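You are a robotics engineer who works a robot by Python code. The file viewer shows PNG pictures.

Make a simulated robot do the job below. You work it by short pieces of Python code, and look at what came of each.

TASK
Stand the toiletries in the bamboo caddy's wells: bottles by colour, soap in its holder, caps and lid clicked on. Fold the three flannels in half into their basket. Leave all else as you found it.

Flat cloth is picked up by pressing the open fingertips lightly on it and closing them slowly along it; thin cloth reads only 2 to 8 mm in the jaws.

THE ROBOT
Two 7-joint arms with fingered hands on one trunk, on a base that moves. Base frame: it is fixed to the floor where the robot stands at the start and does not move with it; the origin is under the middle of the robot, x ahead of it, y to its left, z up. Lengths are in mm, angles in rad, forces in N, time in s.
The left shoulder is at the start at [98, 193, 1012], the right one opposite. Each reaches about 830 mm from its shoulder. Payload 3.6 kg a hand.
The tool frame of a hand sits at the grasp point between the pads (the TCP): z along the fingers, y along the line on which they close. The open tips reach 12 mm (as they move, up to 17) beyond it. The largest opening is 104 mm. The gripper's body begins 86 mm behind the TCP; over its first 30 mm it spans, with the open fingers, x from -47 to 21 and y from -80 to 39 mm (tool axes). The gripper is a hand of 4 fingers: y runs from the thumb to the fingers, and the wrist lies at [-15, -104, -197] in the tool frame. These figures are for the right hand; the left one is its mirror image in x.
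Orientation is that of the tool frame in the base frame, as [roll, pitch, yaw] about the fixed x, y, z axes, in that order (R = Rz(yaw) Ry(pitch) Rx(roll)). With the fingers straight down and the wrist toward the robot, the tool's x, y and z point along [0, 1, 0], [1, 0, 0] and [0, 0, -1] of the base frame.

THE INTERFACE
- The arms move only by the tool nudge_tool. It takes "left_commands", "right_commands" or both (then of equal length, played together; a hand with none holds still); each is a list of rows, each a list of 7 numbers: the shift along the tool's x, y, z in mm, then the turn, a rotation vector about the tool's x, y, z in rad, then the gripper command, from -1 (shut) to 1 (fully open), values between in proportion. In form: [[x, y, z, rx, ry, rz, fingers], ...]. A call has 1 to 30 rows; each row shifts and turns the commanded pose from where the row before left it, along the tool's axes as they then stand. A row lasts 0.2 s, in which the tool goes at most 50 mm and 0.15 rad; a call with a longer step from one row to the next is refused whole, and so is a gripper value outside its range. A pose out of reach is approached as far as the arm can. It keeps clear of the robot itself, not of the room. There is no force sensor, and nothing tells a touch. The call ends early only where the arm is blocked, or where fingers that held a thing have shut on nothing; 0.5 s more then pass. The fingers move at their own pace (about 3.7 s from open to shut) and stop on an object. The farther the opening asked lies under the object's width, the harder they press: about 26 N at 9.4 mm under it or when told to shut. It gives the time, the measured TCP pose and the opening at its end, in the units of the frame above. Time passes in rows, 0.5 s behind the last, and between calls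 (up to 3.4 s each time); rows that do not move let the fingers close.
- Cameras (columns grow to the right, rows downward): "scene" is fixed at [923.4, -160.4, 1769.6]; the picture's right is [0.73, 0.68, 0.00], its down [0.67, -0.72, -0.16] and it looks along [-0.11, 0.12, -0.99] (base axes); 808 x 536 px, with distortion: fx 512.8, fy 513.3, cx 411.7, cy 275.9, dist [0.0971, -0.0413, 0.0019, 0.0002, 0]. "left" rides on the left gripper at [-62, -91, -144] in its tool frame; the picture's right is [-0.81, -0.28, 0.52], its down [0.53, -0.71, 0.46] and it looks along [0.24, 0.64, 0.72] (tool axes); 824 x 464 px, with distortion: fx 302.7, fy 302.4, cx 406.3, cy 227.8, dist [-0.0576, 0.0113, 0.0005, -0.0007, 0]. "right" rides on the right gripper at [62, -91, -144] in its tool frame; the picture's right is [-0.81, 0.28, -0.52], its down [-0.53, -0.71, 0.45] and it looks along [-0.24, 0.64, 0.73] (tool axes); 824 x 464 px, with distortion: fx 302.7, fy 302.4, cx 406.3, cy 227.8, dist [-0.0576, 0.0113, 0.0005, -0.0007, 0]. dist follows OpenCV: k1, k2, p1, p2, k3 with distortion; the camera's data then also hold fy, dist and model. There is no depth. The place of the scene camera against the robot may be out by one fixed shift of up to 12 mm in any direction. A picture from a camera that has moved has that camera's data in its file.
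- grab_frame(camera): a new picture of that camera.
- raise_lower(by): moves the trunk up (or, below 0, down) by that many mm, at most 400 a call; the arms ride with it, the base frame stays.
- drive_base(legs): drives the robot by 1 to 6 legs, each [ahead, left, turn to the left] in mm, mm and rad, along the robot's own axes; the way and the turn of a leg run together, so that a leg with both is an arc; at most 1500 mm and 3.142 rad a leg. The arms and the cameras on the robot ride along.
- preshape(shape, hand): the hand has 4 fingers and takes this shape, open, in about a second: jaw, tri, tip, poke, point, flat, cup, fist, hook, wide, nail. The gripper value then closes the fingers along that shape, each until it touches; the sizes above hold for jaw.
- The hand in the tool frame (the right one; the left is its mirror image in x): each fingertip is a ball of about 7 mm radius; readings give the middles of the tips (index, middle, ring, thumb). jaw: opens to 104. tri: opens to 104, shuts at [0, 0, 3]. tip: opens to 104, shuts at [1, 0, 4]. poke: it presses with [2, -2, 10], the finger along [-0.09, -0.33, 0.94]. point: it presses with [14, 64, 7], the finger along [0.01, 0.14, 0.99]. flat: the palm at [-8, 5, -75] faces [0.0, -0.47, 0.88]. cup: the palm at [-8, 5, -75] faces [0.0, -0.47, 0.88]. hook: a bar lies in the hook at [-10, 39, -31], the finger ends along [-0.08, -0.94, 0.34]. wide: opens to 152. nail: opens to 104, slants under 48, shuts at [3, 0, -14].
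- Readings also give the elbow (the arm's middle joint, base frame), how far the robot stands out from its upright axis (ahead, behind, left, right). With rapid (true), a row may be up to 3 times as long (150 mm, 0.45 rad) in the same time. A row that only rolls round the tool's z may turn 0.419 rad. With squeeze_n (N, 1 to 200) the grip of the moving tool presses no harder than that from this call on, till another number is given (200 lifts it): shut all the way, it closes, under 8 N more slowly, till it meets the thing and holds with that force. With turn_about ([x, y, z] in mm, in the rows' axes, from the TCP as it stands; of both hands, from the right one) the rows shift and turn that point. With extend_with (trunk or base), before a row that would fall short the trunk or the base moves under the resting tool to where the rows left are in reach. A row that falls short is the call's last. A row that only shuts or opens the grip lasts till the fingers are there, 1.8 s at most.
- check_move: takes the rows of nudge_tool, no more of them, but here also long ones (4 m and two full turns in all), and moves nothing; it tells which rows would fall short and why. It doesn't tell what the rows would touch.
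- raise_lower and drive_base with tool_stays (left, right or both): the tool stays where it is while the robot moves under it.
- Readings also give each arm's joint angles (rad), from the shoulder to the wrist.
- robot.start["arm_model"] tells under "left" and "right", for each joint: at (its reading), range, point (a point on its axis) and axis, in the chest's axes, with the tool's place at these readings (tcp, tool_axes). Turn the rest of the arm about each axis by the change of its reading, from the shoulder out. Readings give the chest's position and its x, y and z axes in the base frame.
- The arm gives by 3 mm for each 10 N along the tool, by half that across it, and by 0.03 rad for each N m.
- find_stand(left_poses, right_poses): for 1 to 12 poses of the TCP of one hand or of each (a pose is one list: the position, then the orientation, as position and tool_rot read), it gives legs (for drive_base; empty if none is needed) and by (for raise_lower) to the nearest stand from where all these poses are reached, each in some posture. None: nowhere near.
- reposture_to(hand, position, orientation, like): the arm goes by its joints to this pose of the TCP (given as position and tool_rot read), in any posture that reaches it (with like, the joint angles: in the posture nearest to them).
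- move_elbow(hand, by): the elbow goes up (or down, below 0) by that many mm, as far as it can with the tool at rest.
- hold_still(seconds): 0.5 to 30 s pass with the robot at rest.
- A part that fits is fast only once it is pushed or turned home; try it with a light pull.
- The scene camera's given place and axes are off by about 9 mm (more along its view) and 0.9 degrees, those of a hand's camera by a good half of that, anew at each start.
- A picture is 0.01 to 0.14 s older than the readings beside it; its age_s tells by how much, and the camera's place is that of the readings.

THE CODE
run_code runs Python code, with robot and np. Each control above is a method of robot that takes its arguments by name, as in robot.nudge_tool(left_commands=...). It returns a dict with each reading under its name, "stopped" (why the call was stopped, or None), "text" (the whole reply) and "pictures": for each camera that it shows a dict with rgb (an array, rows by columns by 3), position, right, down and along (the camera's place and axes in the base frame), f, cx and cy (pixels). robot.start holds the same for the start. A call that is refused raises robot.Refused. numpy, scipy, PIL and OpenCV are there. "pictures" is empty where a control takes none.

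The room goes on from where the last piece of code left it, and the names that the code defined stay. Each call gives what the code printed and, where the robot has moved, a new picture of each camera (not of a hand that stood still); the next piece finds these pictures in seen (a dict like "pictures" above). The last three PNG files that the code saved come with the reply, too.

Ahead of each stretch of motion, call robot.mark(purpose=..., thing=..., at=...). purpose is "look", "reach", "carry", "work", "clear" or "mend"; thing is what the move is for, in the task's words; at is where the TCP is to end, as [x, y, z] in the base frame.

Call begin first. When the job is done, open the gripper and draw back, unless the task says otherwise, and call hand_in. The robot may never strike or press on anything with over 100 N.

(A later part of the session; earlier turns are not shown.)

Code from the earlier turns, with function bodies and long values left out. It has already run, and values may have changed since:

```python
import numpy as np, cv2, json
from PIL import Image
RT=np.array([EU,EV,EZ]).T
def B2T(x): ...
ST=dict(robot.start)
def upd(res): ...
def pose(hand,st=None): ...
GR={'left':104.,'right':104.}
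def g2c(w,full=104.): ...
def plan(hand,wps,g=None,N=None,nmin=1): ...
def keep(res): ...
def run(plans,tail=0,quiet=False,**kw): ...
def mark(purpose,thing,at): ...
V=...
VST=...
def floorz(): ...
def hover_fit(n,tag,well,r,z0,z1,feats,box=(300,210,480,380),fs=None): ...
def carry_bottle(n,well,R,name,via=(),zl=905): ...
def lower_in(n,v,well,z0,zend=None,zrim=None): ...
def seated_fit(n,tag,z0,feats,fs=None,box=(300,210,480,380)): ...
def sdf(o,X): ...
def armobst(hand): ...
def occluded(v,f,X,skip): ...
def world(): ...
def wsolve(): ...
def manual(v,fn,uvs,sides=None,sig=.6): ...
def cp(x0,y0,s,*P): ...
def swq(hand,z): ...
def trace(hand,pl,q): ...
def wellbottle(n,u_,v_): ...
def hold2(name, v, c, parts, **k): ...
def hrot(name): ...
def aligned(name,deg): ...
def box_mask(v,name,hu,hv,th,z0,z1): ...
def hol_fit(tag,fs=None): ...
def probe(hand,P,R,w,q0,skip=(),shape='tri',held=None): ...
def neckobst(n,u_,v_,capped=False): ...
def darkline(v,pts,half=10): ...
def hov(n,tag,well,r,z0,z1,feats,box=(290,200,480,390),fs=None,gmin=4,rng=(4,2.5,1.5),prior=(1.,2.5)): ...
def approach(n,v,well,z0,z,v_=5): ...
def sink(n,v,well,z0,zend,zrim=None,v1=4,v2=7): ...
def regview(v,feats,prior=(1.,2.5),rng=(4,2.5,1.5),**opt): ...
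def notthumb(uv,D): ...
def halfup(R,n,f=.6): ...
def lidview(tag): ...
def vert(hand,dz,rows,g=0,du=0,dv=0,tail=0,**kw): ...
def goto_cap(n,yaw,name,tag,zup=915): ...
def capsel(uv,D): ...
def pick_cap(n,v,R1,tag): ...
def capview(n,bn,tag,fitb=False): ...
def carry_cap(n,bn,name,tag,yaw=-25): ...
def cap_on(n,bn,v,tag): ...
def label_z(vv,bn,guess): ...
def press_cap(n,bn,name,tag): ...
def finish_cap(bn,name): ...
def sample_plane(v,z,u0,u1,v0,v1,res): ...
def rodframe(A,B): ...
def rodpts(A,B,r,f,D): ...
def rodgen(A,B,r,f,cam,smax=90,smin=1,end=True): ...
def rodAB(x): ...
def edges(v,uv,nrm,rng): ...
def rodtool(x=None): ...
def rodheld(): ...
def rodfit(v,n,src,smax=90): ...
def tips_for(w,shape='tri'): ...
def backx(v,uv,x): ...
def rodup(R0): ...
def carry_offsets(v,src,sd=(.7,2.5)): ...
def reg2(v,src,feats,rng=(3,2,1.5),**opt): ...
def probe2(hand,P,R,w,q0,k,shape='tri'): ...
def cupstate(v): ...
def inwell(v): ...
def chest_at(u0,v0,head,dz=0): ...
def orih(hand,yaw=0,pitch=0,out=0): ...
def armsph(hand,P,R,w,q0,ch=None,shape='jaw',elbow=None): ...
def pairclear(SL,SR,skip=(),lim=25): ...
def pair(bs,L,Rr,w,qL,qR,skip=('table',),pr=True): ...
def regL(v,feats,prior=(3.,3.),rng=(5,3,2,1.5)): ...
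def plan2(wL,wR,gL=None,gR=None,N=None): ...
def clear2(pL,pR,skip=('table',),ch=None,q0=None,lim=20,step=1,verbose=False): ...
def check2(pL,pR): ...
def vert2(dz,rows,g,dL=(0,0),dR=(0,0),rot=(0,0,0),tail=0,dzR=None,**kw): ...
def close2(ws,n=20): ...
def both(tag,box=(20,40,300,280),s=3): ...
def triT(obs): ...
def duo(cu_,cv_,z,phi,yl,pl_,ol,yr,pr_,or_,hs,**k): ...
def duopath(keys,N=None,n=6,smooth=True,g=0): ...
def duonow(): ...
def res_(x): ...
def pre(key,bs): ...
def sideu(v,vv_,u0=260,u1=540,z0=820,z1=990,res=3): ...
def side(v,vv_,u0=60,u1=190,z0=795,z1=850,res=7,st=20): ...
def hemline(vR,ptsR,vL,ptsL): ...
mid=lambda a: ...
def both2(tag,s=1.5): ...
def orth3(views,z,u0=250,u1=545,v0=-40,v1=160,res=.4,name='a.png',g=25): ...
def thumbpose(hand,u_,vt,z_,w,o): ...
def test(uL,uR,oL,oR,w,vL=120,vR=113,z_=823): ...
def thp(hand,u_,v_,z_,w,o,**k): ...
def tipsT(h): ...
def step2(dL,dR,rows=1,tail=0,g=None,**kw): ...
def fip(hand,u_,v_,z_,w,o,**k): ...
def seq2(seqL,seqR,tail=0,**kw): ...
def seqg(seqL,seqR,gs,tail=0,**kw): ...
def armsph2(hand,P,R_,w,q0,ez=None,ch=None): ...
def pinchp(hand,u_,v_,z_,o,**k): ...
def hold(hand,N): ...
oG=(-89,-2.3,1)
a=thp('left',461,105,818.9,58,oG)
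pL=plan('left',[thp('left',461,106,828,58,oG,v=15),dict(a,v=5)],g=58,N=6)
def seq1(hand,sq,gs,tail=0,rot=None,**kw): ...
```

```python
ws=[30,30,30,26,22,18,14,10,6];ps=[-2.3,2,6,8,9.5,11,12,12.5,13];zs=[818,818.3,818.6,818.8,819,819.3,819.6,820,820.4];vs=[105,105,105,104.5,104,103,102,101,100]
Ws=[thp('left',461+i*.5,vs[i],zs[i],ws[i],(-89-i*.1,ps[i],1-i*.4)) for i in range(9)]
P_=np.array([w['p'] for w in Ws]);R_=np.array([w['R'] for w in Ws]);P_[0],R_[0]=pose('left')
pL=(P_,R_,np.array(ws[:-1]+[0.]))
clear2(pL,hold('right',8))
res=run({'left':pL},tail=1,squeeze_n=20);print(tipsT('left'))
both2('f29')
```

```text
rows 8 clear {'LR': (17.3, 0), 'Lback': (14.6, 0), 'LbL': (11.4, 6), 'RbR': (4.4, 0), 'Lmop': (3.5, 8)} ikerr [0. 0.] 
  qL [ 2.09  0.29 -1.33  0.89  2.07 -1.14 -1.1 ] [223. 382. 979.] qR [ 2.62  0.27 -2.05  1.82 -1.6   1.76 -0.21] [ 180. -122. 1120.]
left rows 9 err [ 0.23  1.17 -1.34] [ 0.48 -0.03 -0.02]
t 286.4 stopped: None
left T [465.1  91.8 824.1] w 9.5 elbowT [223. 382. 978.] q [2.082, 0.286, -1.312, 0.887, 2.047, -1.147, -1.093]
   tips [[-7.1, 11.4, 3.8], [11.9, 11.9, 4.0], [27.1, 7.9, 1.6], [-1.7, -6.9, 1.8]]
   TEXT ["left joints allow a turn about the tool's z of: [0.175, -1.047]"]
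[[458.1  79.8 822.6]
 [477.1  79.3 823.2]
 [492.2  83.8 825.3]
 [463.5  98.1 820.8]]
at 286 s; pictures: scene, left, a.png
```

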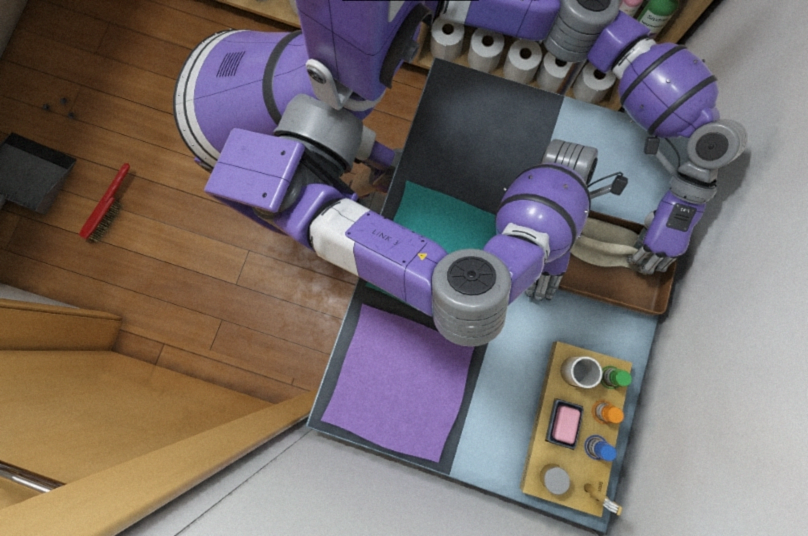

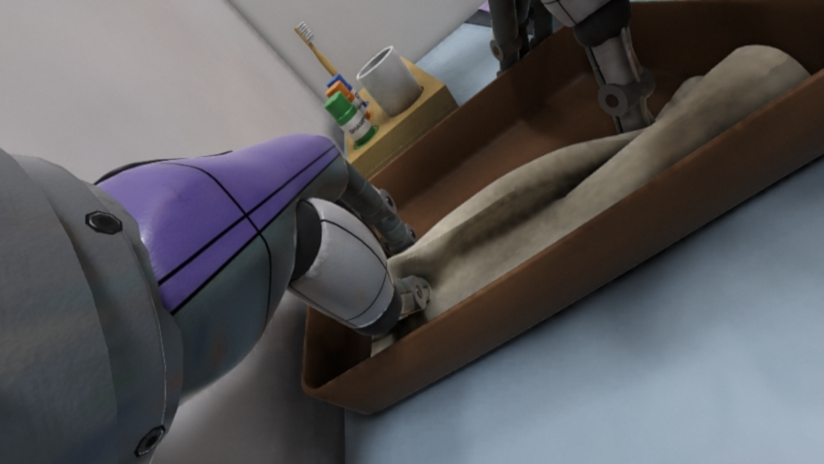

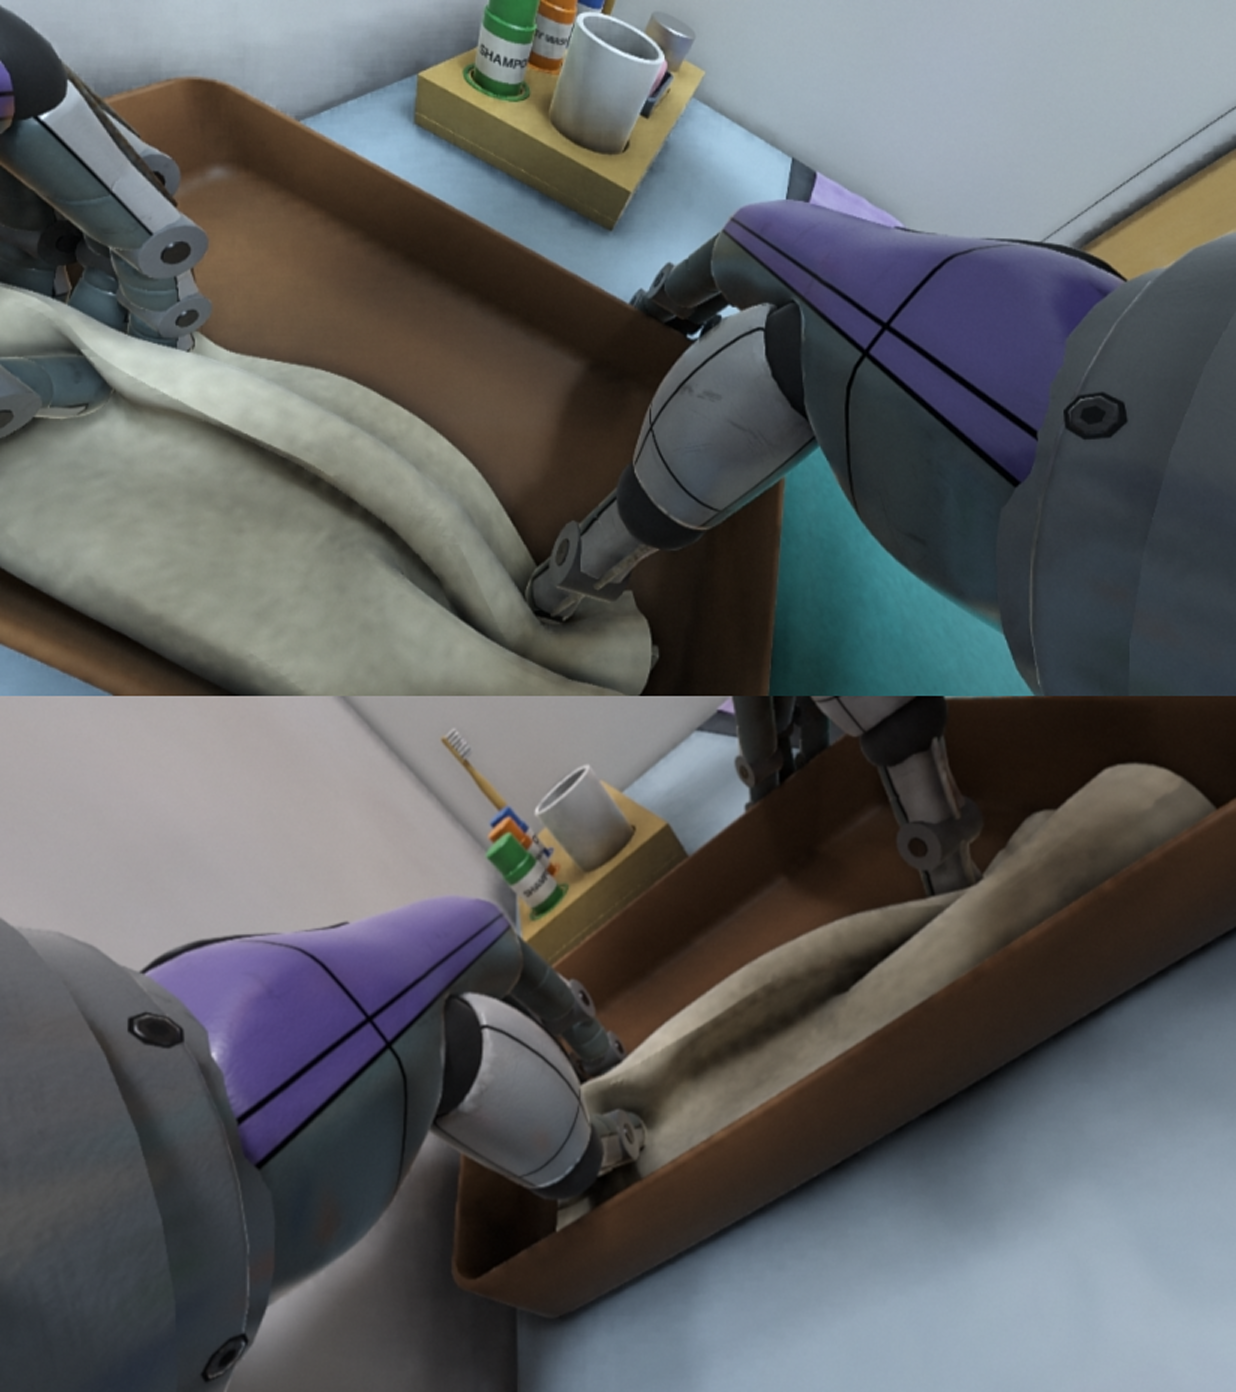

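```python
oP=(-85,0,7)
aR=[pinchp('right',326,22,852,(-85,3,10)),pinchp('right',326,40,868,(-85,3,9)),pinchp('right',326,66,862,oP),pinchp('right',326,70,846,oP)]
pR=plan('right',aR,N=10);pR=(pR[0],pR[1],np.r_[97,97,97,np.linspace(92,56,8)])
clear2(hold('left',10),pR)
for i in range(len(pR[0])): print(B2T(pR[0][i]+np.array(tips_for(pR[2][i],'jaw'))[[1,3]]@pR[1][i].T).round().tolist())
```

```text
rows 10 clear {'LR': (27.1, 10), 'Lback': (19.0, 0), 'Lmop': (3.8, 0), 'LbL': (10.4, 0), 'RbR': (3.1, 0), 'RbL': (13.1, 9)} ikerr [0. 0.] 
  qL [ 2.08  0.29 -1.31  0.89  2.05 -1.15 -1.09] [223. 382. 978.] qR [ 2.64  0.17 -1.97  1.69 -1.48  1.81 -0.28] [ 183.  -89. 1129.]
[[321.0, -33.0, 816.0], [323.0, 79.0, 816.0]]
[[321.0, -33.0, 820.0], [323.0, 79.0, 820.0]]
[[321.0, -33.0, 827.0], [323.0, 79.0, 826.0]]
[[320.0, -31.0, 836.0], [322.0, 76.0, 835.0]]
[[319.0, -28.0, 849.0], [322.0, 74.0, 848.0]]
[[319.0, -15.0, 862.0], [322.0, 82.0, 860.0]]
[[319.0, 2.0, 865.0], [322.0, 94.0, 865.0]]
[[319.0, 17.0, 861.0], [322.0, 104.0, 863.0]]
[[319.0, 26.0, 853.0], [322.0, 108.0, 856.0]]
[[319.0, 31.0, 847.0], [323.0, 107.0, 850.0]]
[[318.0, 34.0, 844.0], [323.0, 105.0, 847.0]]
at 286 s; pictures: none, as the robot has not moved
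```

```python
mark('mend','cream flannel: take it up again to fold it evenly',pR[0][-1])
res=run({'right':pR});print(tipsT('right'))
both2('f30')
orth3(('R_f30','L_f30','S_f30'),815,res=.4,name='b.png')
```

```text
right rows 10 err [-0.85  0.29 -0.28] [ 0.19  0.14 -0.06]
t 288.9 stopped: None
right T [324.8  70.3 848.9] w 55.8 elbowT [ 184.  -91. 1127.] q [2.628, 0.173, -1.955, 1.693, -1.487, 1.82, -0.281]
   tips [[5.6, 35.2, 4.0], [-10.4, 34.8, 3.9], [-27.8, 33.5, -0.4], [0.6, -34.5, 3.2]]
   TEXT ["right joints allow a turn about the tool's z of: [3.665, -2.269]"]
[[333.8  35.7 845.5]
 [317.9  34.8 843.7]
 [300.1  34.5 845.8]
 [322.8 104.7 845.9]]
at 289 s; pictures: scene, right, left, a.png, b.png
```

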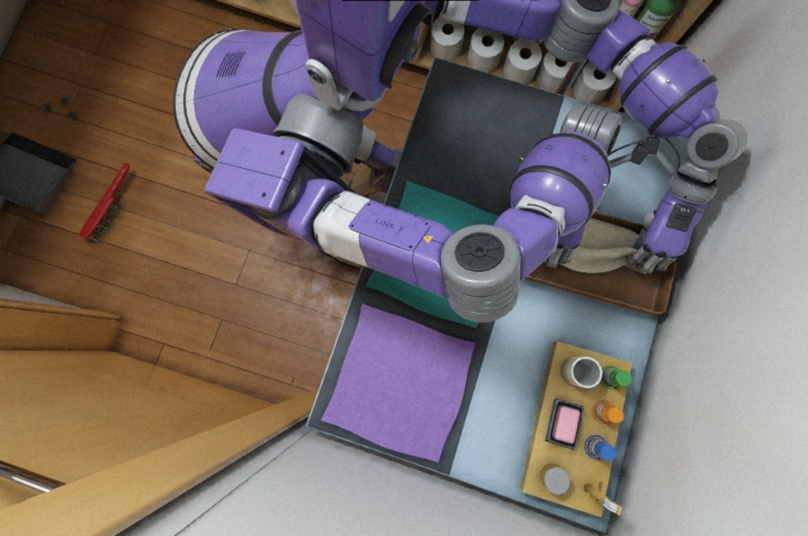

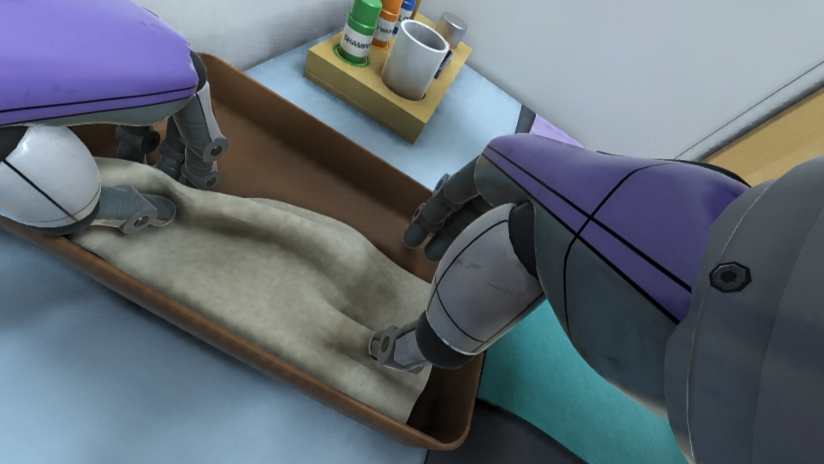

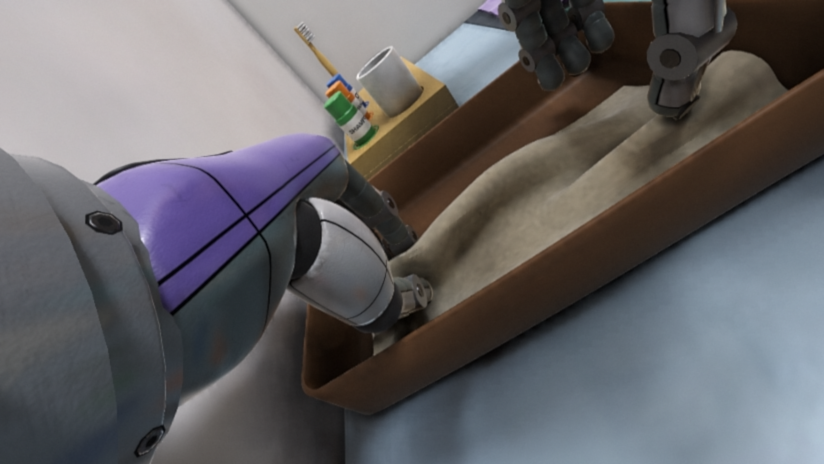

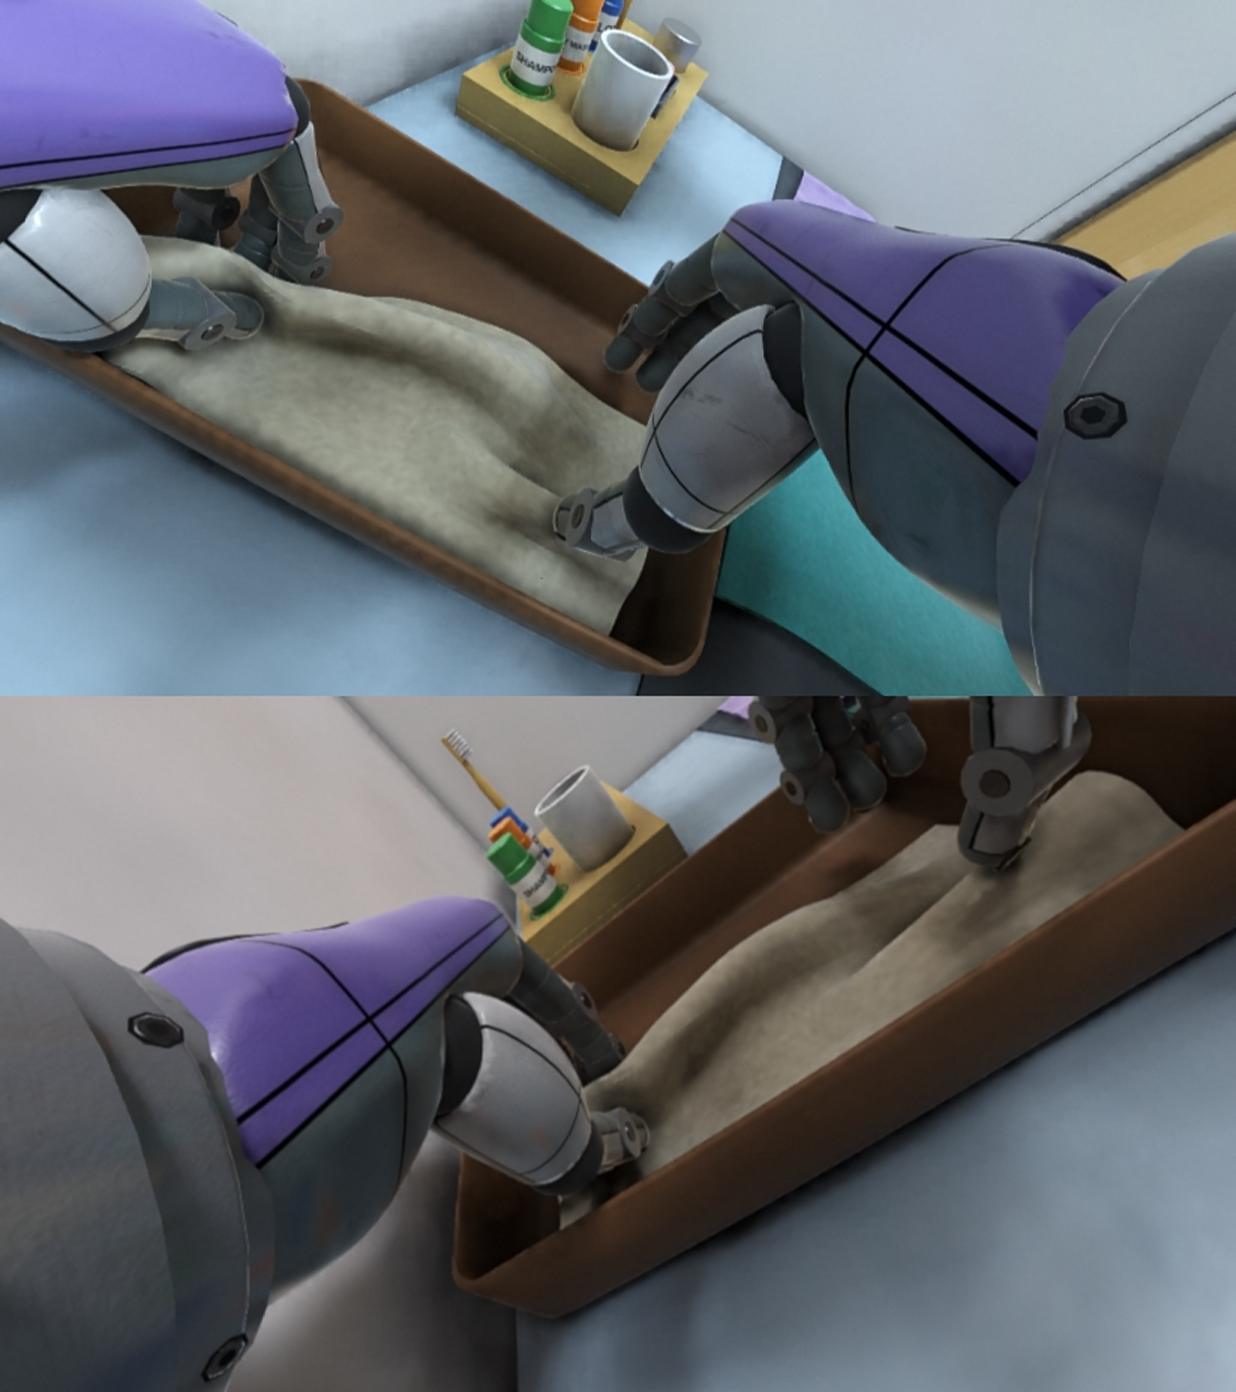

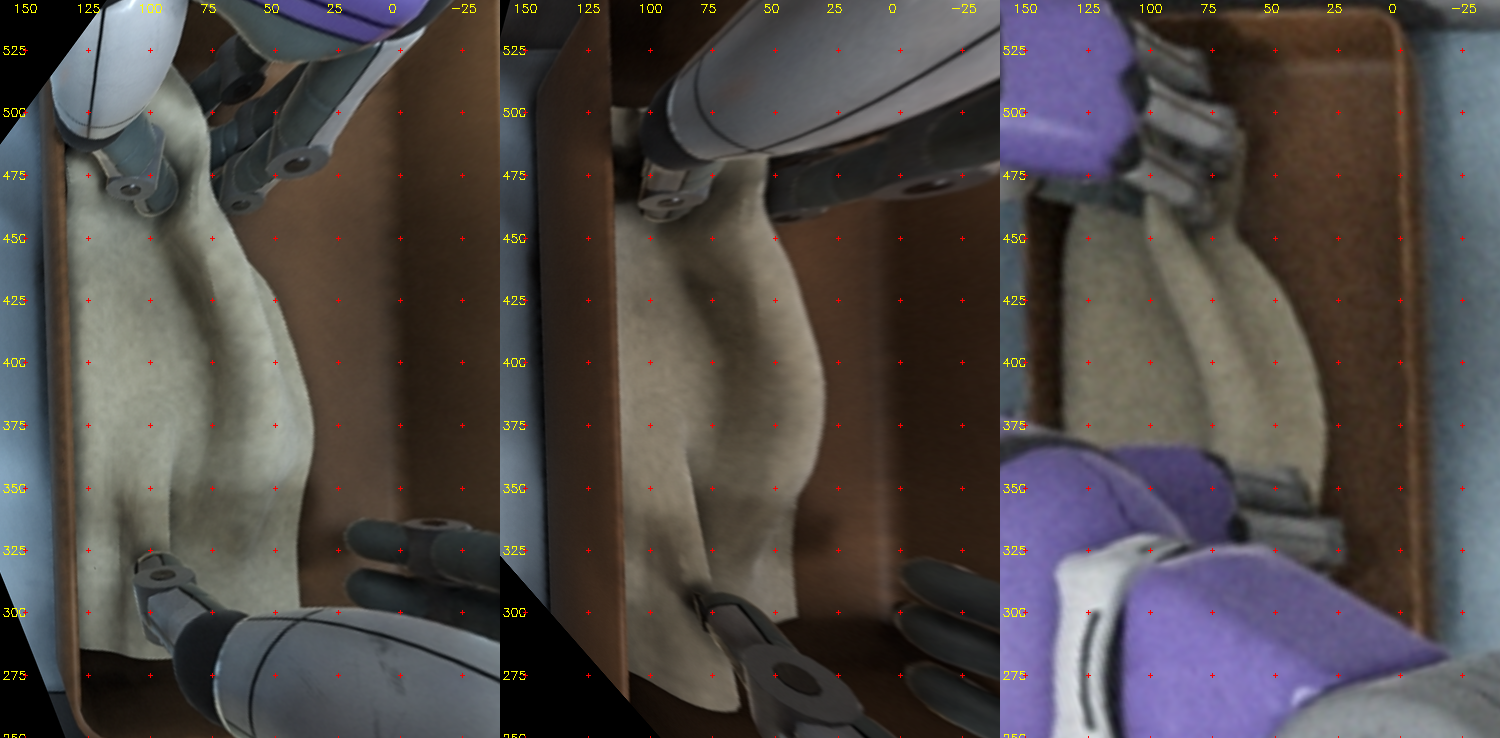

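```python
oG=(-86,-2.3,6)
a=thp('right',325,113,818.6,50,oG)
print(B2T(a['p']+np.array(tips_for(50,'jaw'))@a['R'].T).round(1).tolist())
pR=plan('right',[thp('right',325,114.5,840,52,(-86,-1.5,6.5),v=15,b=5),thp('right',325,114,828,50,oG,v=10),dict(a,v=5)],g=50,N=7)
clear2(hold('left',7),pR)
res=run({'right':pR});print(tipsT('right'))
both2('f31')
```

```text
[[335.8, 49.1, 816.0], [319.0, 47.9, 813.7], [301.8, 45.6, 815.8], [325.0, 113.0, 818.9]]
rows 7 clear {'LR': (17.4, 5), 'Lback': (19.1, 0), 'Lmop': (3.8, 0), 'LbL': (10.5, 0), 'RbL': (5.6, 3), 'RbN': (18.6, 7)} ikerr [0. 0.] 
  qL [ 2.08  0.29 -1.31  0.89  2.05 -1.15 -1.09] [223. 382. 978.] qR [ 2.57  0.15 -1.97  1.66 -1.5   1.77 -0.26] [ 191.  -84. 1109.]
right rows 7 err [ 0.43 -0.36  1.61] [-0.1   0.21  0.22]
t 291.0 stopped: None
right T [327.5  80.3 821.7] w 49.8 elbowT [ 190.  -84. 1112.] q [2.581, 0.148, -1.979, 1.655, -1.492, 1.765, -0.272]
   tips [[5.7, 33.0, 3.7], [-9.9, 32.2, 4.1], [-27.9, 31.6, 0.5], [-0.3, -32.1, 3.1]]
   TEXT ["right joints allow a turn about the tool's z of: [3.665, -2.269]"]
[[336.1  48.  817.3]
 [320.6  47.7 815.4]
 [302.4  46.8 817.2]
 [325.1 112.4 819.8]]
at 291 s; pictures: scene, right, a.png
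```

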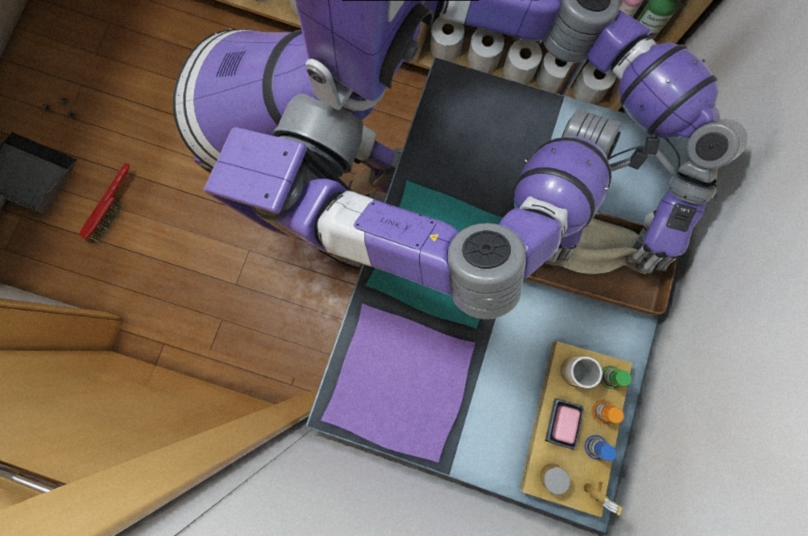

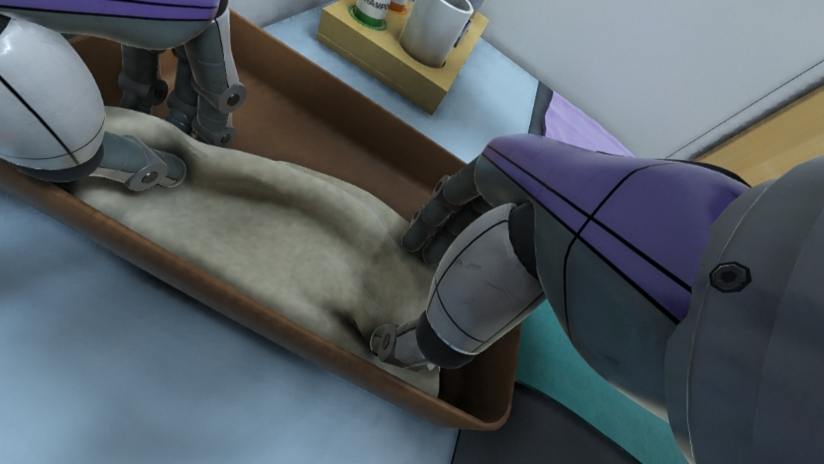

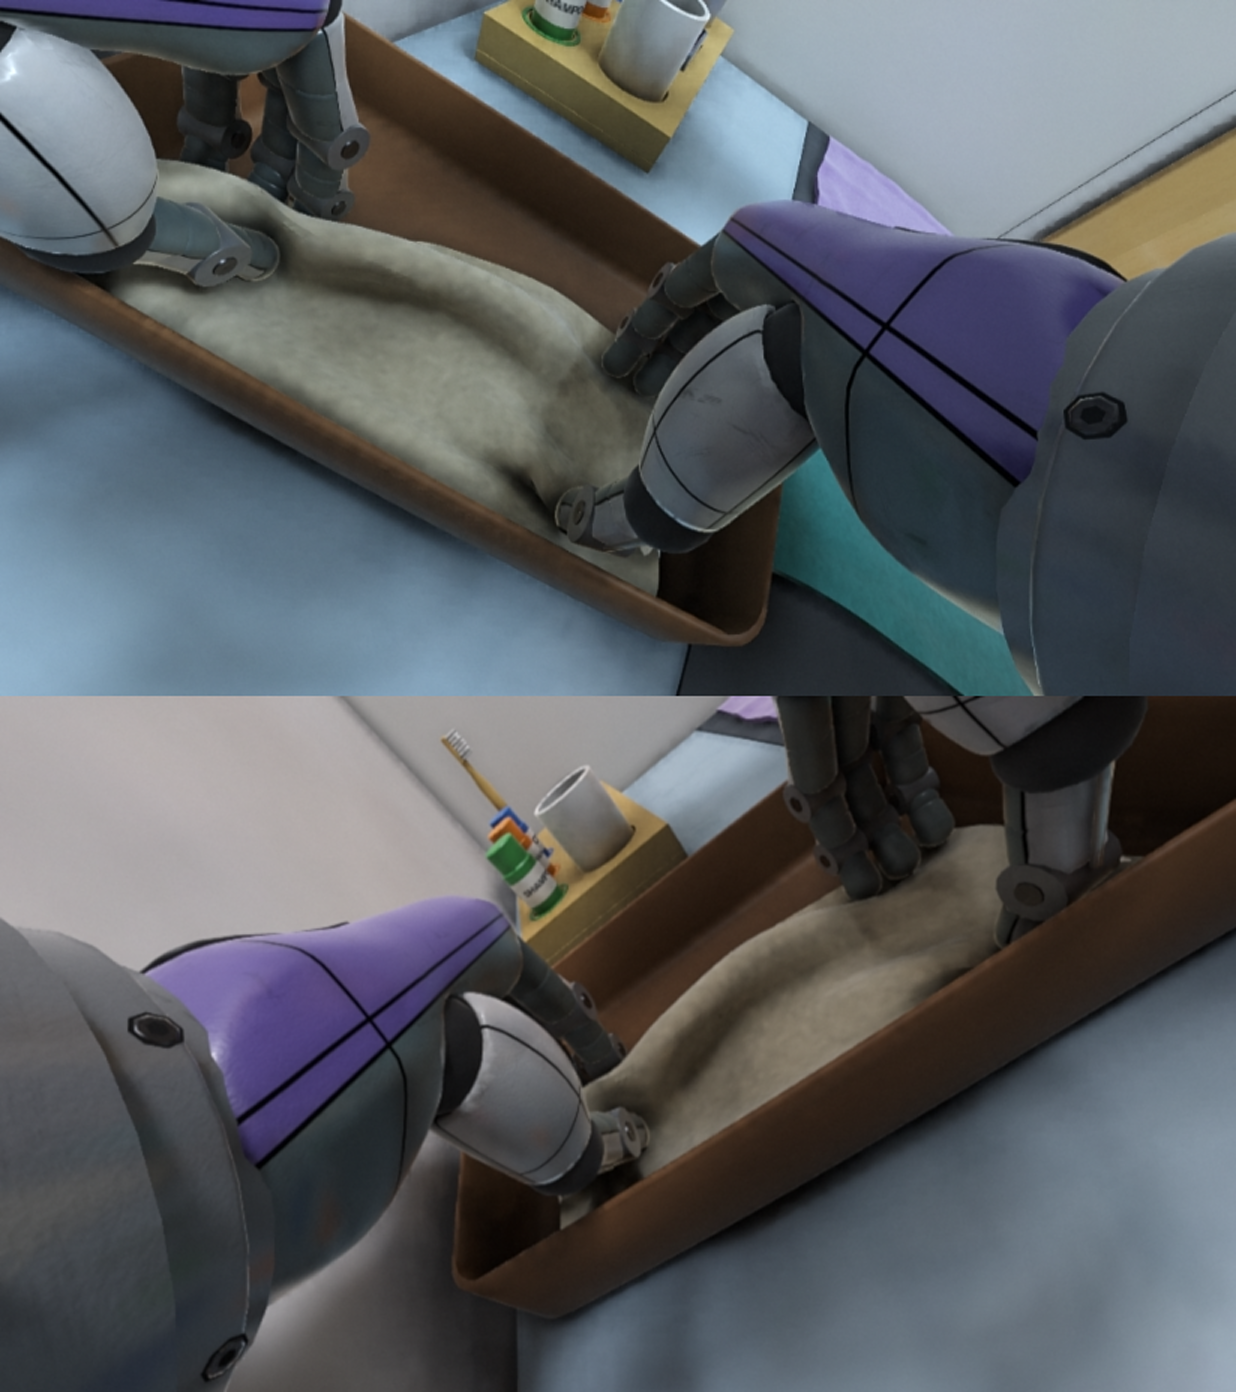

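```python
ws=[50,46,42,38,34,30,26,22,18,14,10,6];ps=[-2.3,-2.5,-2.7,-2.9,-2,1,4,5,5,5,4,3];zs=[818.6,818.5,818.4,818.3,818.5,819,819.5,819.8,820.2,820.5,820.8,821];vs=[113,113,113,113,113,112.5,112,111,109.5,108,106.5,105]
Ws=[thp('right',325,vs[i],zs[i],ws[i],(-86+i*.1,ps[i],6+i*.25)) for i in range(12)]
P_=np.array([w['p'] for w in Ws]);R_=np.array([w['R'] for w in Ws])
pR=(P_,R_,np.array(ws[:-1]+[0.]))
clear2(hold('left',11),pR)
print([B2T(P_[i]+np.array(tips_for(ws[i],'jaw'))[1]@R_[i].T).round(1).tolist() for i in range(12)])
```

```text
rows 11 clear {'LR': (-6.3, 7), 'Lback': (19.2, 0), 'Lmop': (4.0, 0), 'RbN': (16.7, 11), 'LbL': (10.4, 0), 'RbL': (2.5, 6)} ikerr [0. 0.] 
  qL [ 2.08  0.29 -1.31  0.89  2.05 -1.15 -1.09] [223. 382. 978.] qR [ 2.59  0.05 -2.    1.63 -1.51  1.81 -0.21] [ 191.  -53. 1114.]
[[319.0, 47.9, 813.7], [318.8, 51.9, 813.5], [318.7, 55.9, 813.3], [318.5, 59.9, 813.2], [318.2, 63.8, 814.3], [317.7, 67.2, 817.2], [317.2, 70.7, 819.7], [316.9, 73.6, 820.3], [316.6, 76.1, 820.3], [316.4, 78.6, 820.2], [316.2, 81.0, 819.7], [316.0, 83.5, 819.2]]
at 291 s; pictures: none, as the robot has not moved
```

```python
ps=[-2.3,-2.5,-2.7,-2.9,-2,-.5,0,0,0,0,0,0];zs=[818.6,818.5,818.4,818.3,818.5,820,821.5,822,822.3,822.3,822.3,822.3];vs=[113,113,113,113,113,112,110.5,108.5,106.5,104.5,102.5,100.5]
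Ws=[thp('right',325,vs[i],zs[i],ws[i],(-86+i*.1,ps[i],6+i*.25)) for i in range(12)]
P_=np.array([w['p'] for w in Ws]);R_=np.array([w['R'] for w in Ws])
pR=(P_,R_,np.array(ws[:-1]+[0.]))
clear2(hold('left',11),pR)
res=run({'right':pR},tail=1,squeeze_n=20);print(tipsT('right'))
both2('f32')
```

```text
rows 11 clear {'LR': (6.2, 6), 'Lback': (19.2, 0), 'Lmop': (4.0, 0), 'RbN': (16.8, 11), 'LbL': (10.4, 0), 'RbL': (4.8, 4)} ikerr [0. 0.] 
  qL [ 2.08  0.29 -1.31  0.89  2.05 -1.15 -1.09] [223. 382. 978.] qR [ 2.59  0.1  -1.99  1.67 -1.51  1.78 -0.21] [ 190.  -70. 1116.]
right rows 12 err [ 0.36 -0.4   0.83] [-0.1   0.15  0.32]
t 293.8 stopped: None
right T [325.8  89.8 825.9] w 10.9 elbowT [ 190.  -70. 1116.] q [2.594, 0.106, -1.983, 1.672, -1.515, 1.78, -0.222]
   tips [[6.3, 13.3, 4.5], [-10.6, 11.9, 2.6], [-27.7, 7.9, -0.5], [2.2, -6.5, 0.0]]
   TEXT ["right joints allow a turn about the tool's z of: [3.665, -2.443]"]
[[334.   77.2 822.4]
 [316.9  77.  821.8]
 [299.3  79.3 822.3]
 [327.4  96.5 826.2]]
at 294 s; pictures: scene, right, a.png
```

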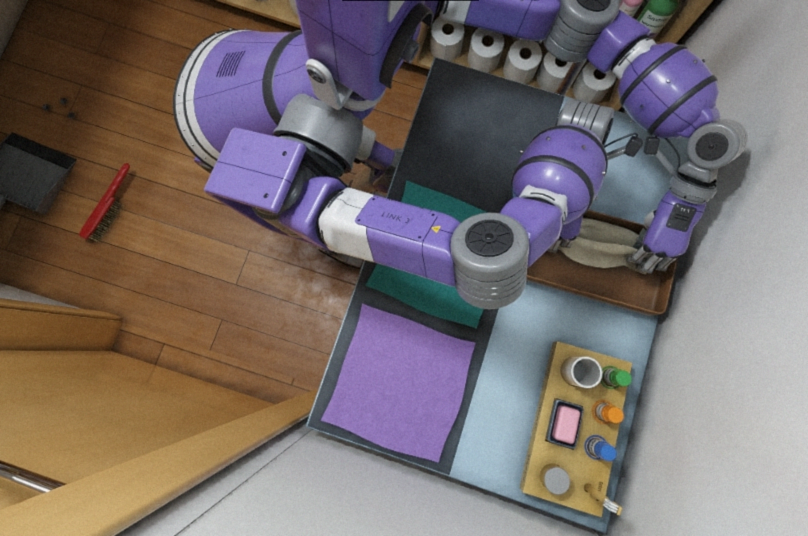

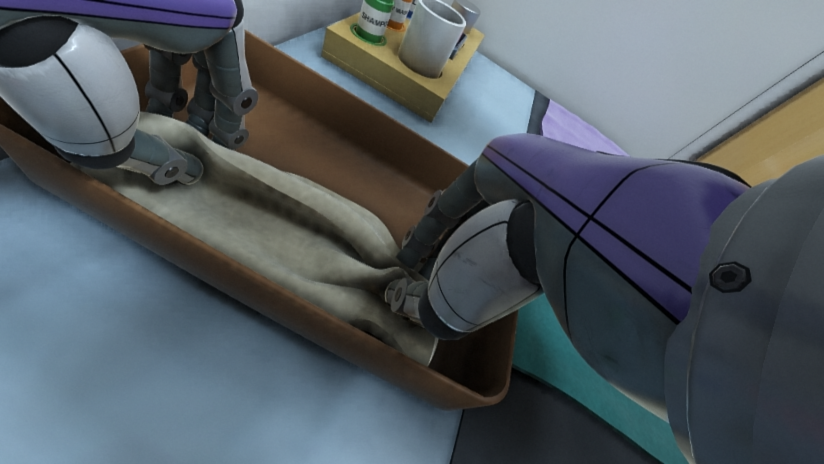

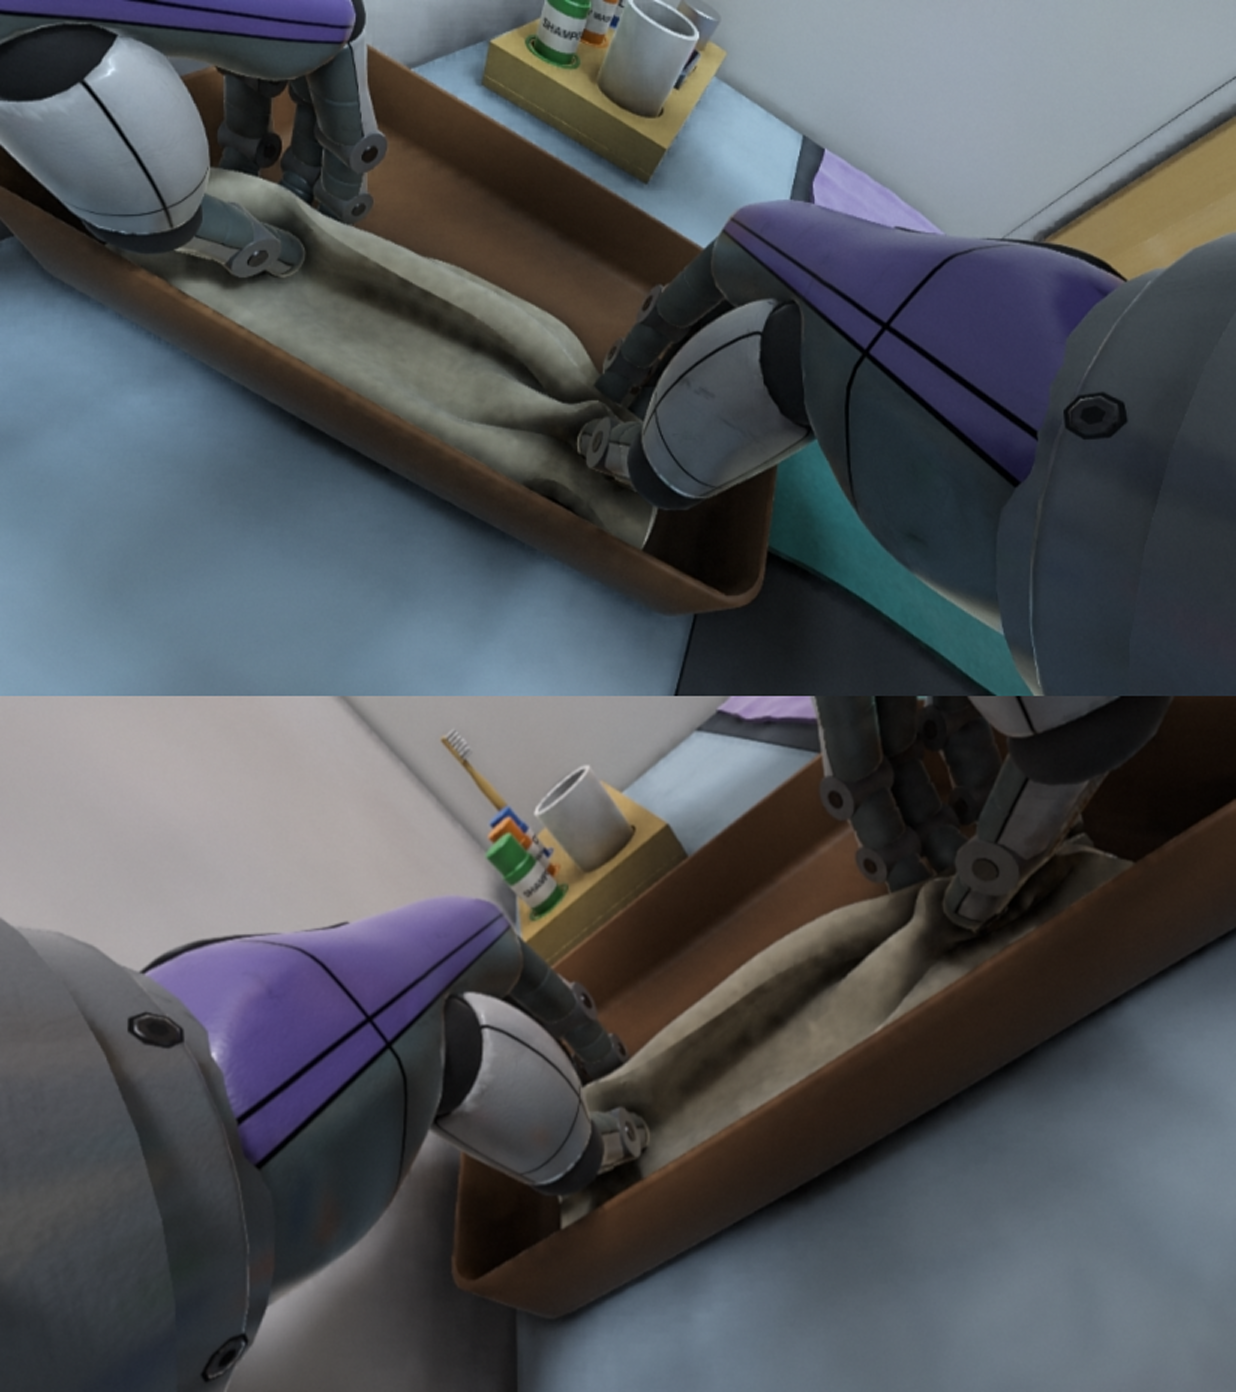

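```python
c_,ph,hs_=duonow();print(c_,ph,hs_)
OA=[-89.8,13,-2.2,-85,0,8.7];OB=[-88,14,-2.2,-85,0,9]
keys=[[*c_,ph,*OA,hs_],[c_[0],c_[1]-3,c_[2]+25,ph,*OA,hs_],[c_[0],c_[1]-14,c_[2]+75,ph,*OB,hs_]]
pL,pR=duopath(keys,12)
clear2(pL,pR)
mark('mend','cream flannel: lift it out to fold it evenly',pR[0][-1])
res=run({'left':pL,'right':pR},squeeze_n=20)
both2('f33')
```

```text
[395.83  87.   822.49] -89.46477589098497 69.20840254537936
largest step 7.5 0.007
rows 12 clear {'LR': (9.0, 0), 'Lback': (19.0, 0), 'Lmop': (3.6, 2), 'RbN': (17.6, 0), 'LbL': (10.4, 0), 'RbL': (14.0, 0)} ikerr [0. 0.] 
  qL [ 2.2   0.27 -1.29  0.89  2.06 -1.18 -0.97] [ 226.  377. 1015.] qR [ 2.72  0.17 -1.91  1.68 -1.44  1.87 -0.31] [ 171.  -89. 1155.]
left rows 12 err [ 0.86  0.51 -0.55] [-0.01 -0.04 -0.01]
right rows 12 err [ 0.23  0.9  -0.45] [ 0.03 -0.11 -0.08]
t 296.7 stopped: None
left T [465.7  78.3 899. ] w 5.4 elbowT [ 226.  377. 1015.] q [2.211, 0.272, -1.311, 0.89, 2.084, -1.178, -0.976]
   tips [[-7.7, 11.6, 4.3], [9.2, 11.4, 4.7], [27.1, 4.6, 0.4], [-2.3, -6.6, 2.2]]
right T [326.1  76.7 900. ] w 7.0 elbowT [ 172.  -89. 1152.] q [2.721, 0.171, -1.899, 1.674, -1.438, 1.881, -0.309]
   tips [[6.3, 13.3, 4.5], [-11.0, 11.1, 3.8], [-28.0, 5.6, 0.0], [3.3, -6.9, 2.0]]
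   TEXT ["left joints allow a turn about the tool's z of: [0.349, -0.698]", "right joints allow a turn about the tool's z of: [3.491, -2.443]"]
at 297 s; pictures: scene, right, left, a.png
```

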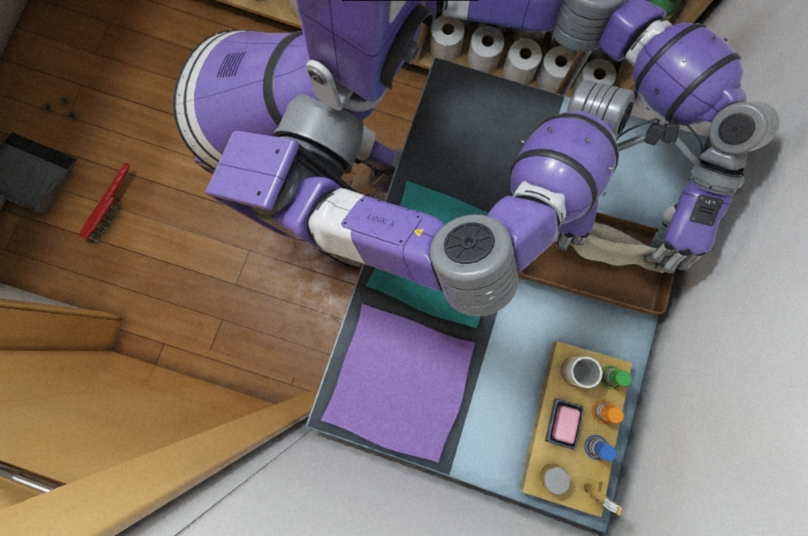

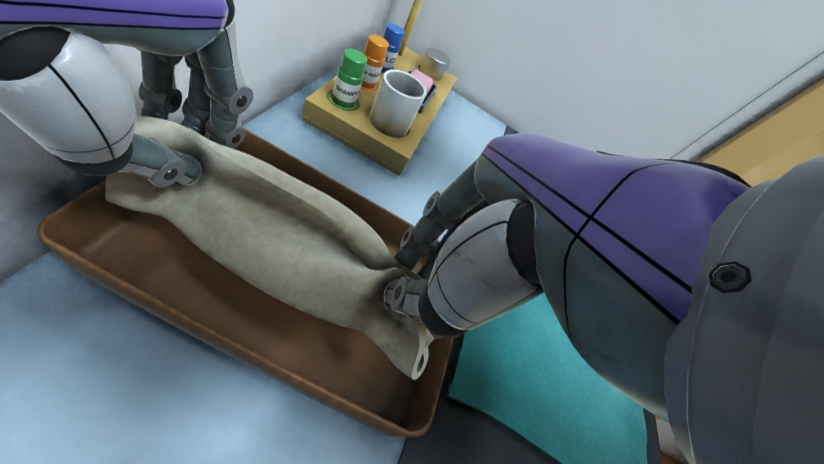

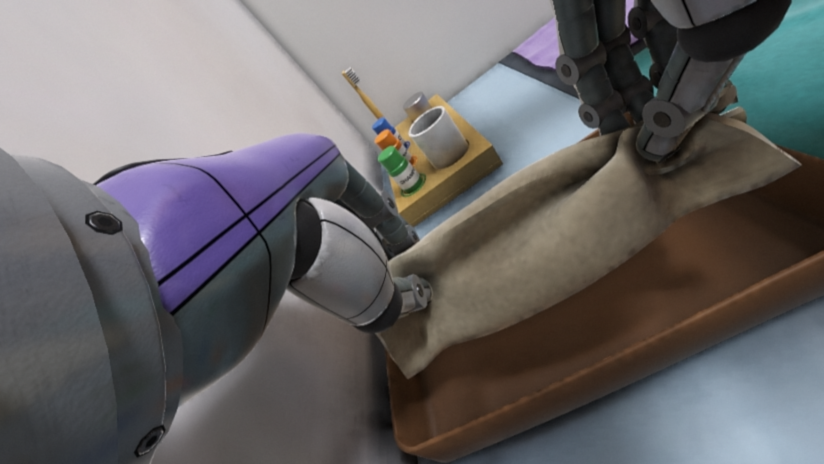

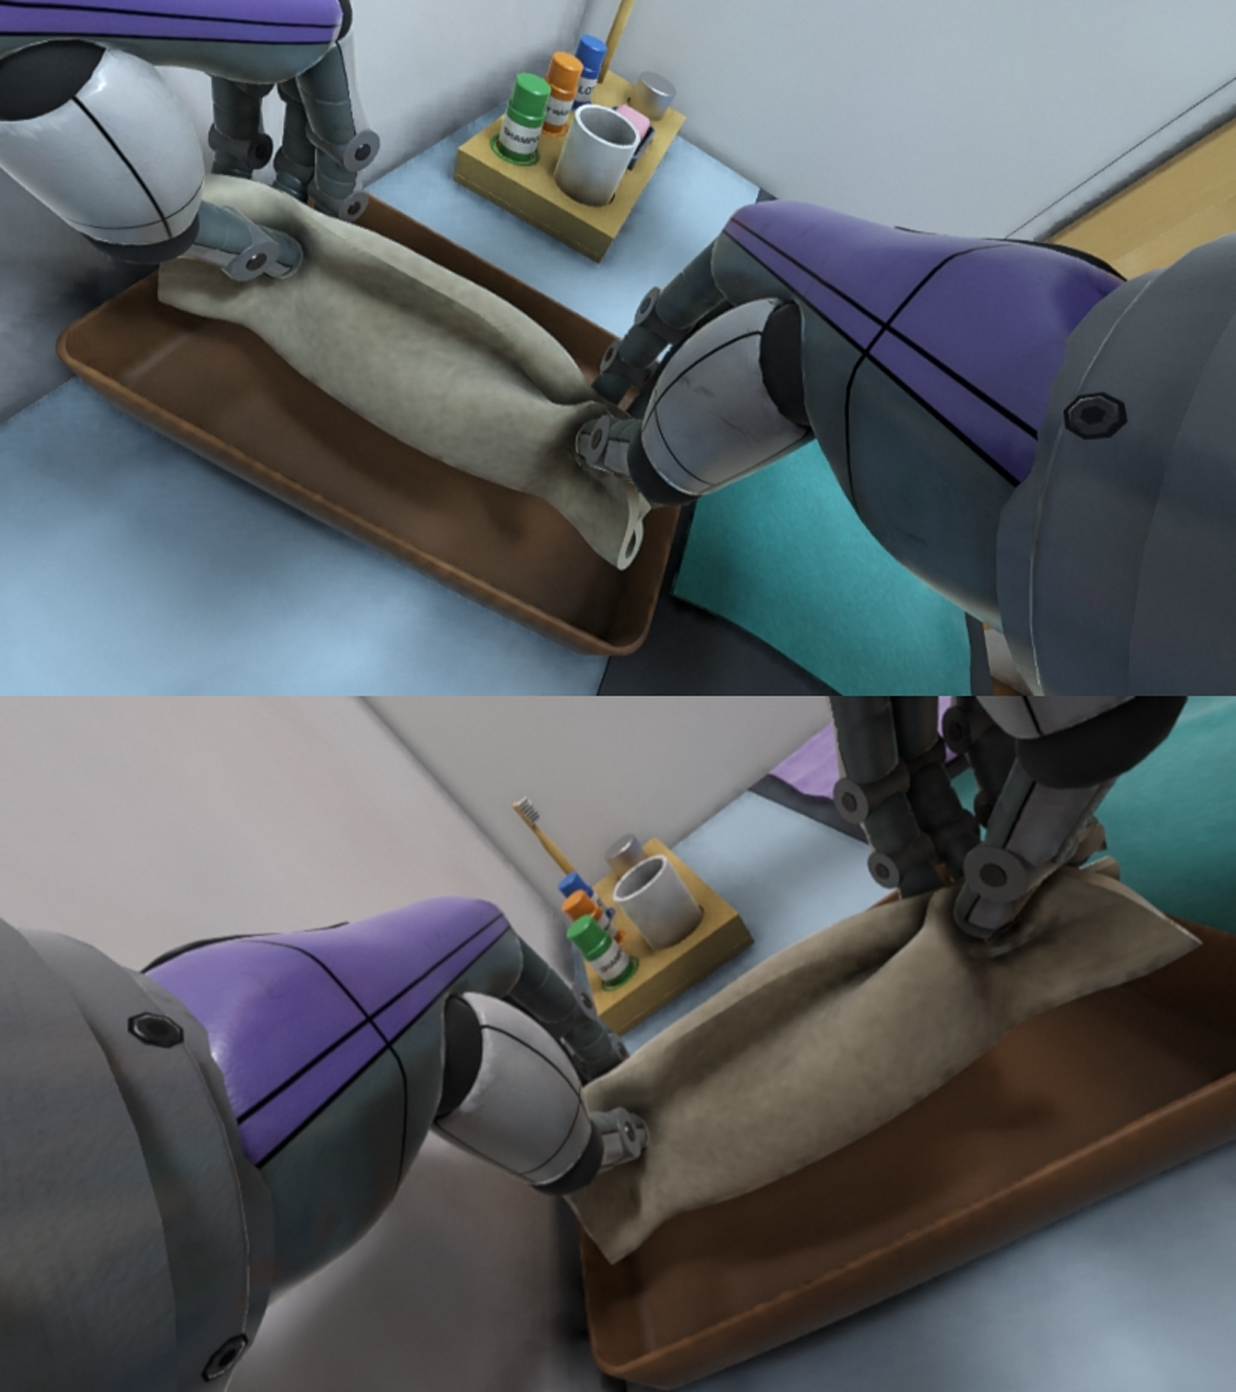

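```python
ks=[k for k in V if k.startswith('R_f') or k.startswith('R_c') or k.startswith('R_e')];print(ks)
ks=[k for k in ks if k.startswith('R_f')][:12]
ims=[cv2.putText(cv2.resize(V[k][1]['rgb'],None,fx=.62,fy=.62,interpolation=cv2.INTER_AREA).copy(),k,(5,20),0,.7,(255,255,0),2) for k in ks]
Image.fromarray(np.concatenate([np.concatenate(ims[i:i+3],1) for i in range(0,12,3)],0)).save('a.png')
for k in ks: print(k,B2T(np.array(VST[k]['right_position'])).round(),VST[k]['right_grip_width'])
```

```text
['R_c1', 'R_c2', 'R_c3', 'R_c4', 'R_c5p', 'R_c5q', 'R_e1', 'R_e2', 'R_e3', 'R_e4', 'R_e5p', 'R_e5q', 'R_f1', 'R_f2', 'R_f3', 'R_f4', 'R_f5', 'R_f6', 'R_f7', 'R_f8', 'R_f9', 'R_f10', 'R_f11', 'R_f12', 'R_f13', 'R_f14', 'R_f15', 'R_f16', 'R_f17', 'R_f18', 'R_f19', 'R_f20', 'R_f21', 'R_f22', 'R_f23', 'R_f24', 'R_f25', 'R_f26', 'R_f27', 'R_f28', 'R_f29', 'R_f30', 'R_f31', 'R_f32', 'R_f33']
R_f1 [ 251. -152.  918.] 102.2
R_f2 [128. 156. 836.] 46.2
R_f3 [127. 157. 817.] 46.4
R_f4 [127. 157. 817.] 16.3
R_f5 [127. 157. 817.] 7.3
R_f6 [127. 157. 848.] 0.0
R_f7 [131. 157. 816.] 22.8
R_f8 [131. 157. 816.] 12.8
R_f9 [129. 158. 851.] 10.2
R_f10 [129. 158. 931.] 10.2
R_f11 [322. -30. 928.] 7.1
R_f12 [326.  26. 868.] 6.8
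at 297 s; pictures: a.png
```

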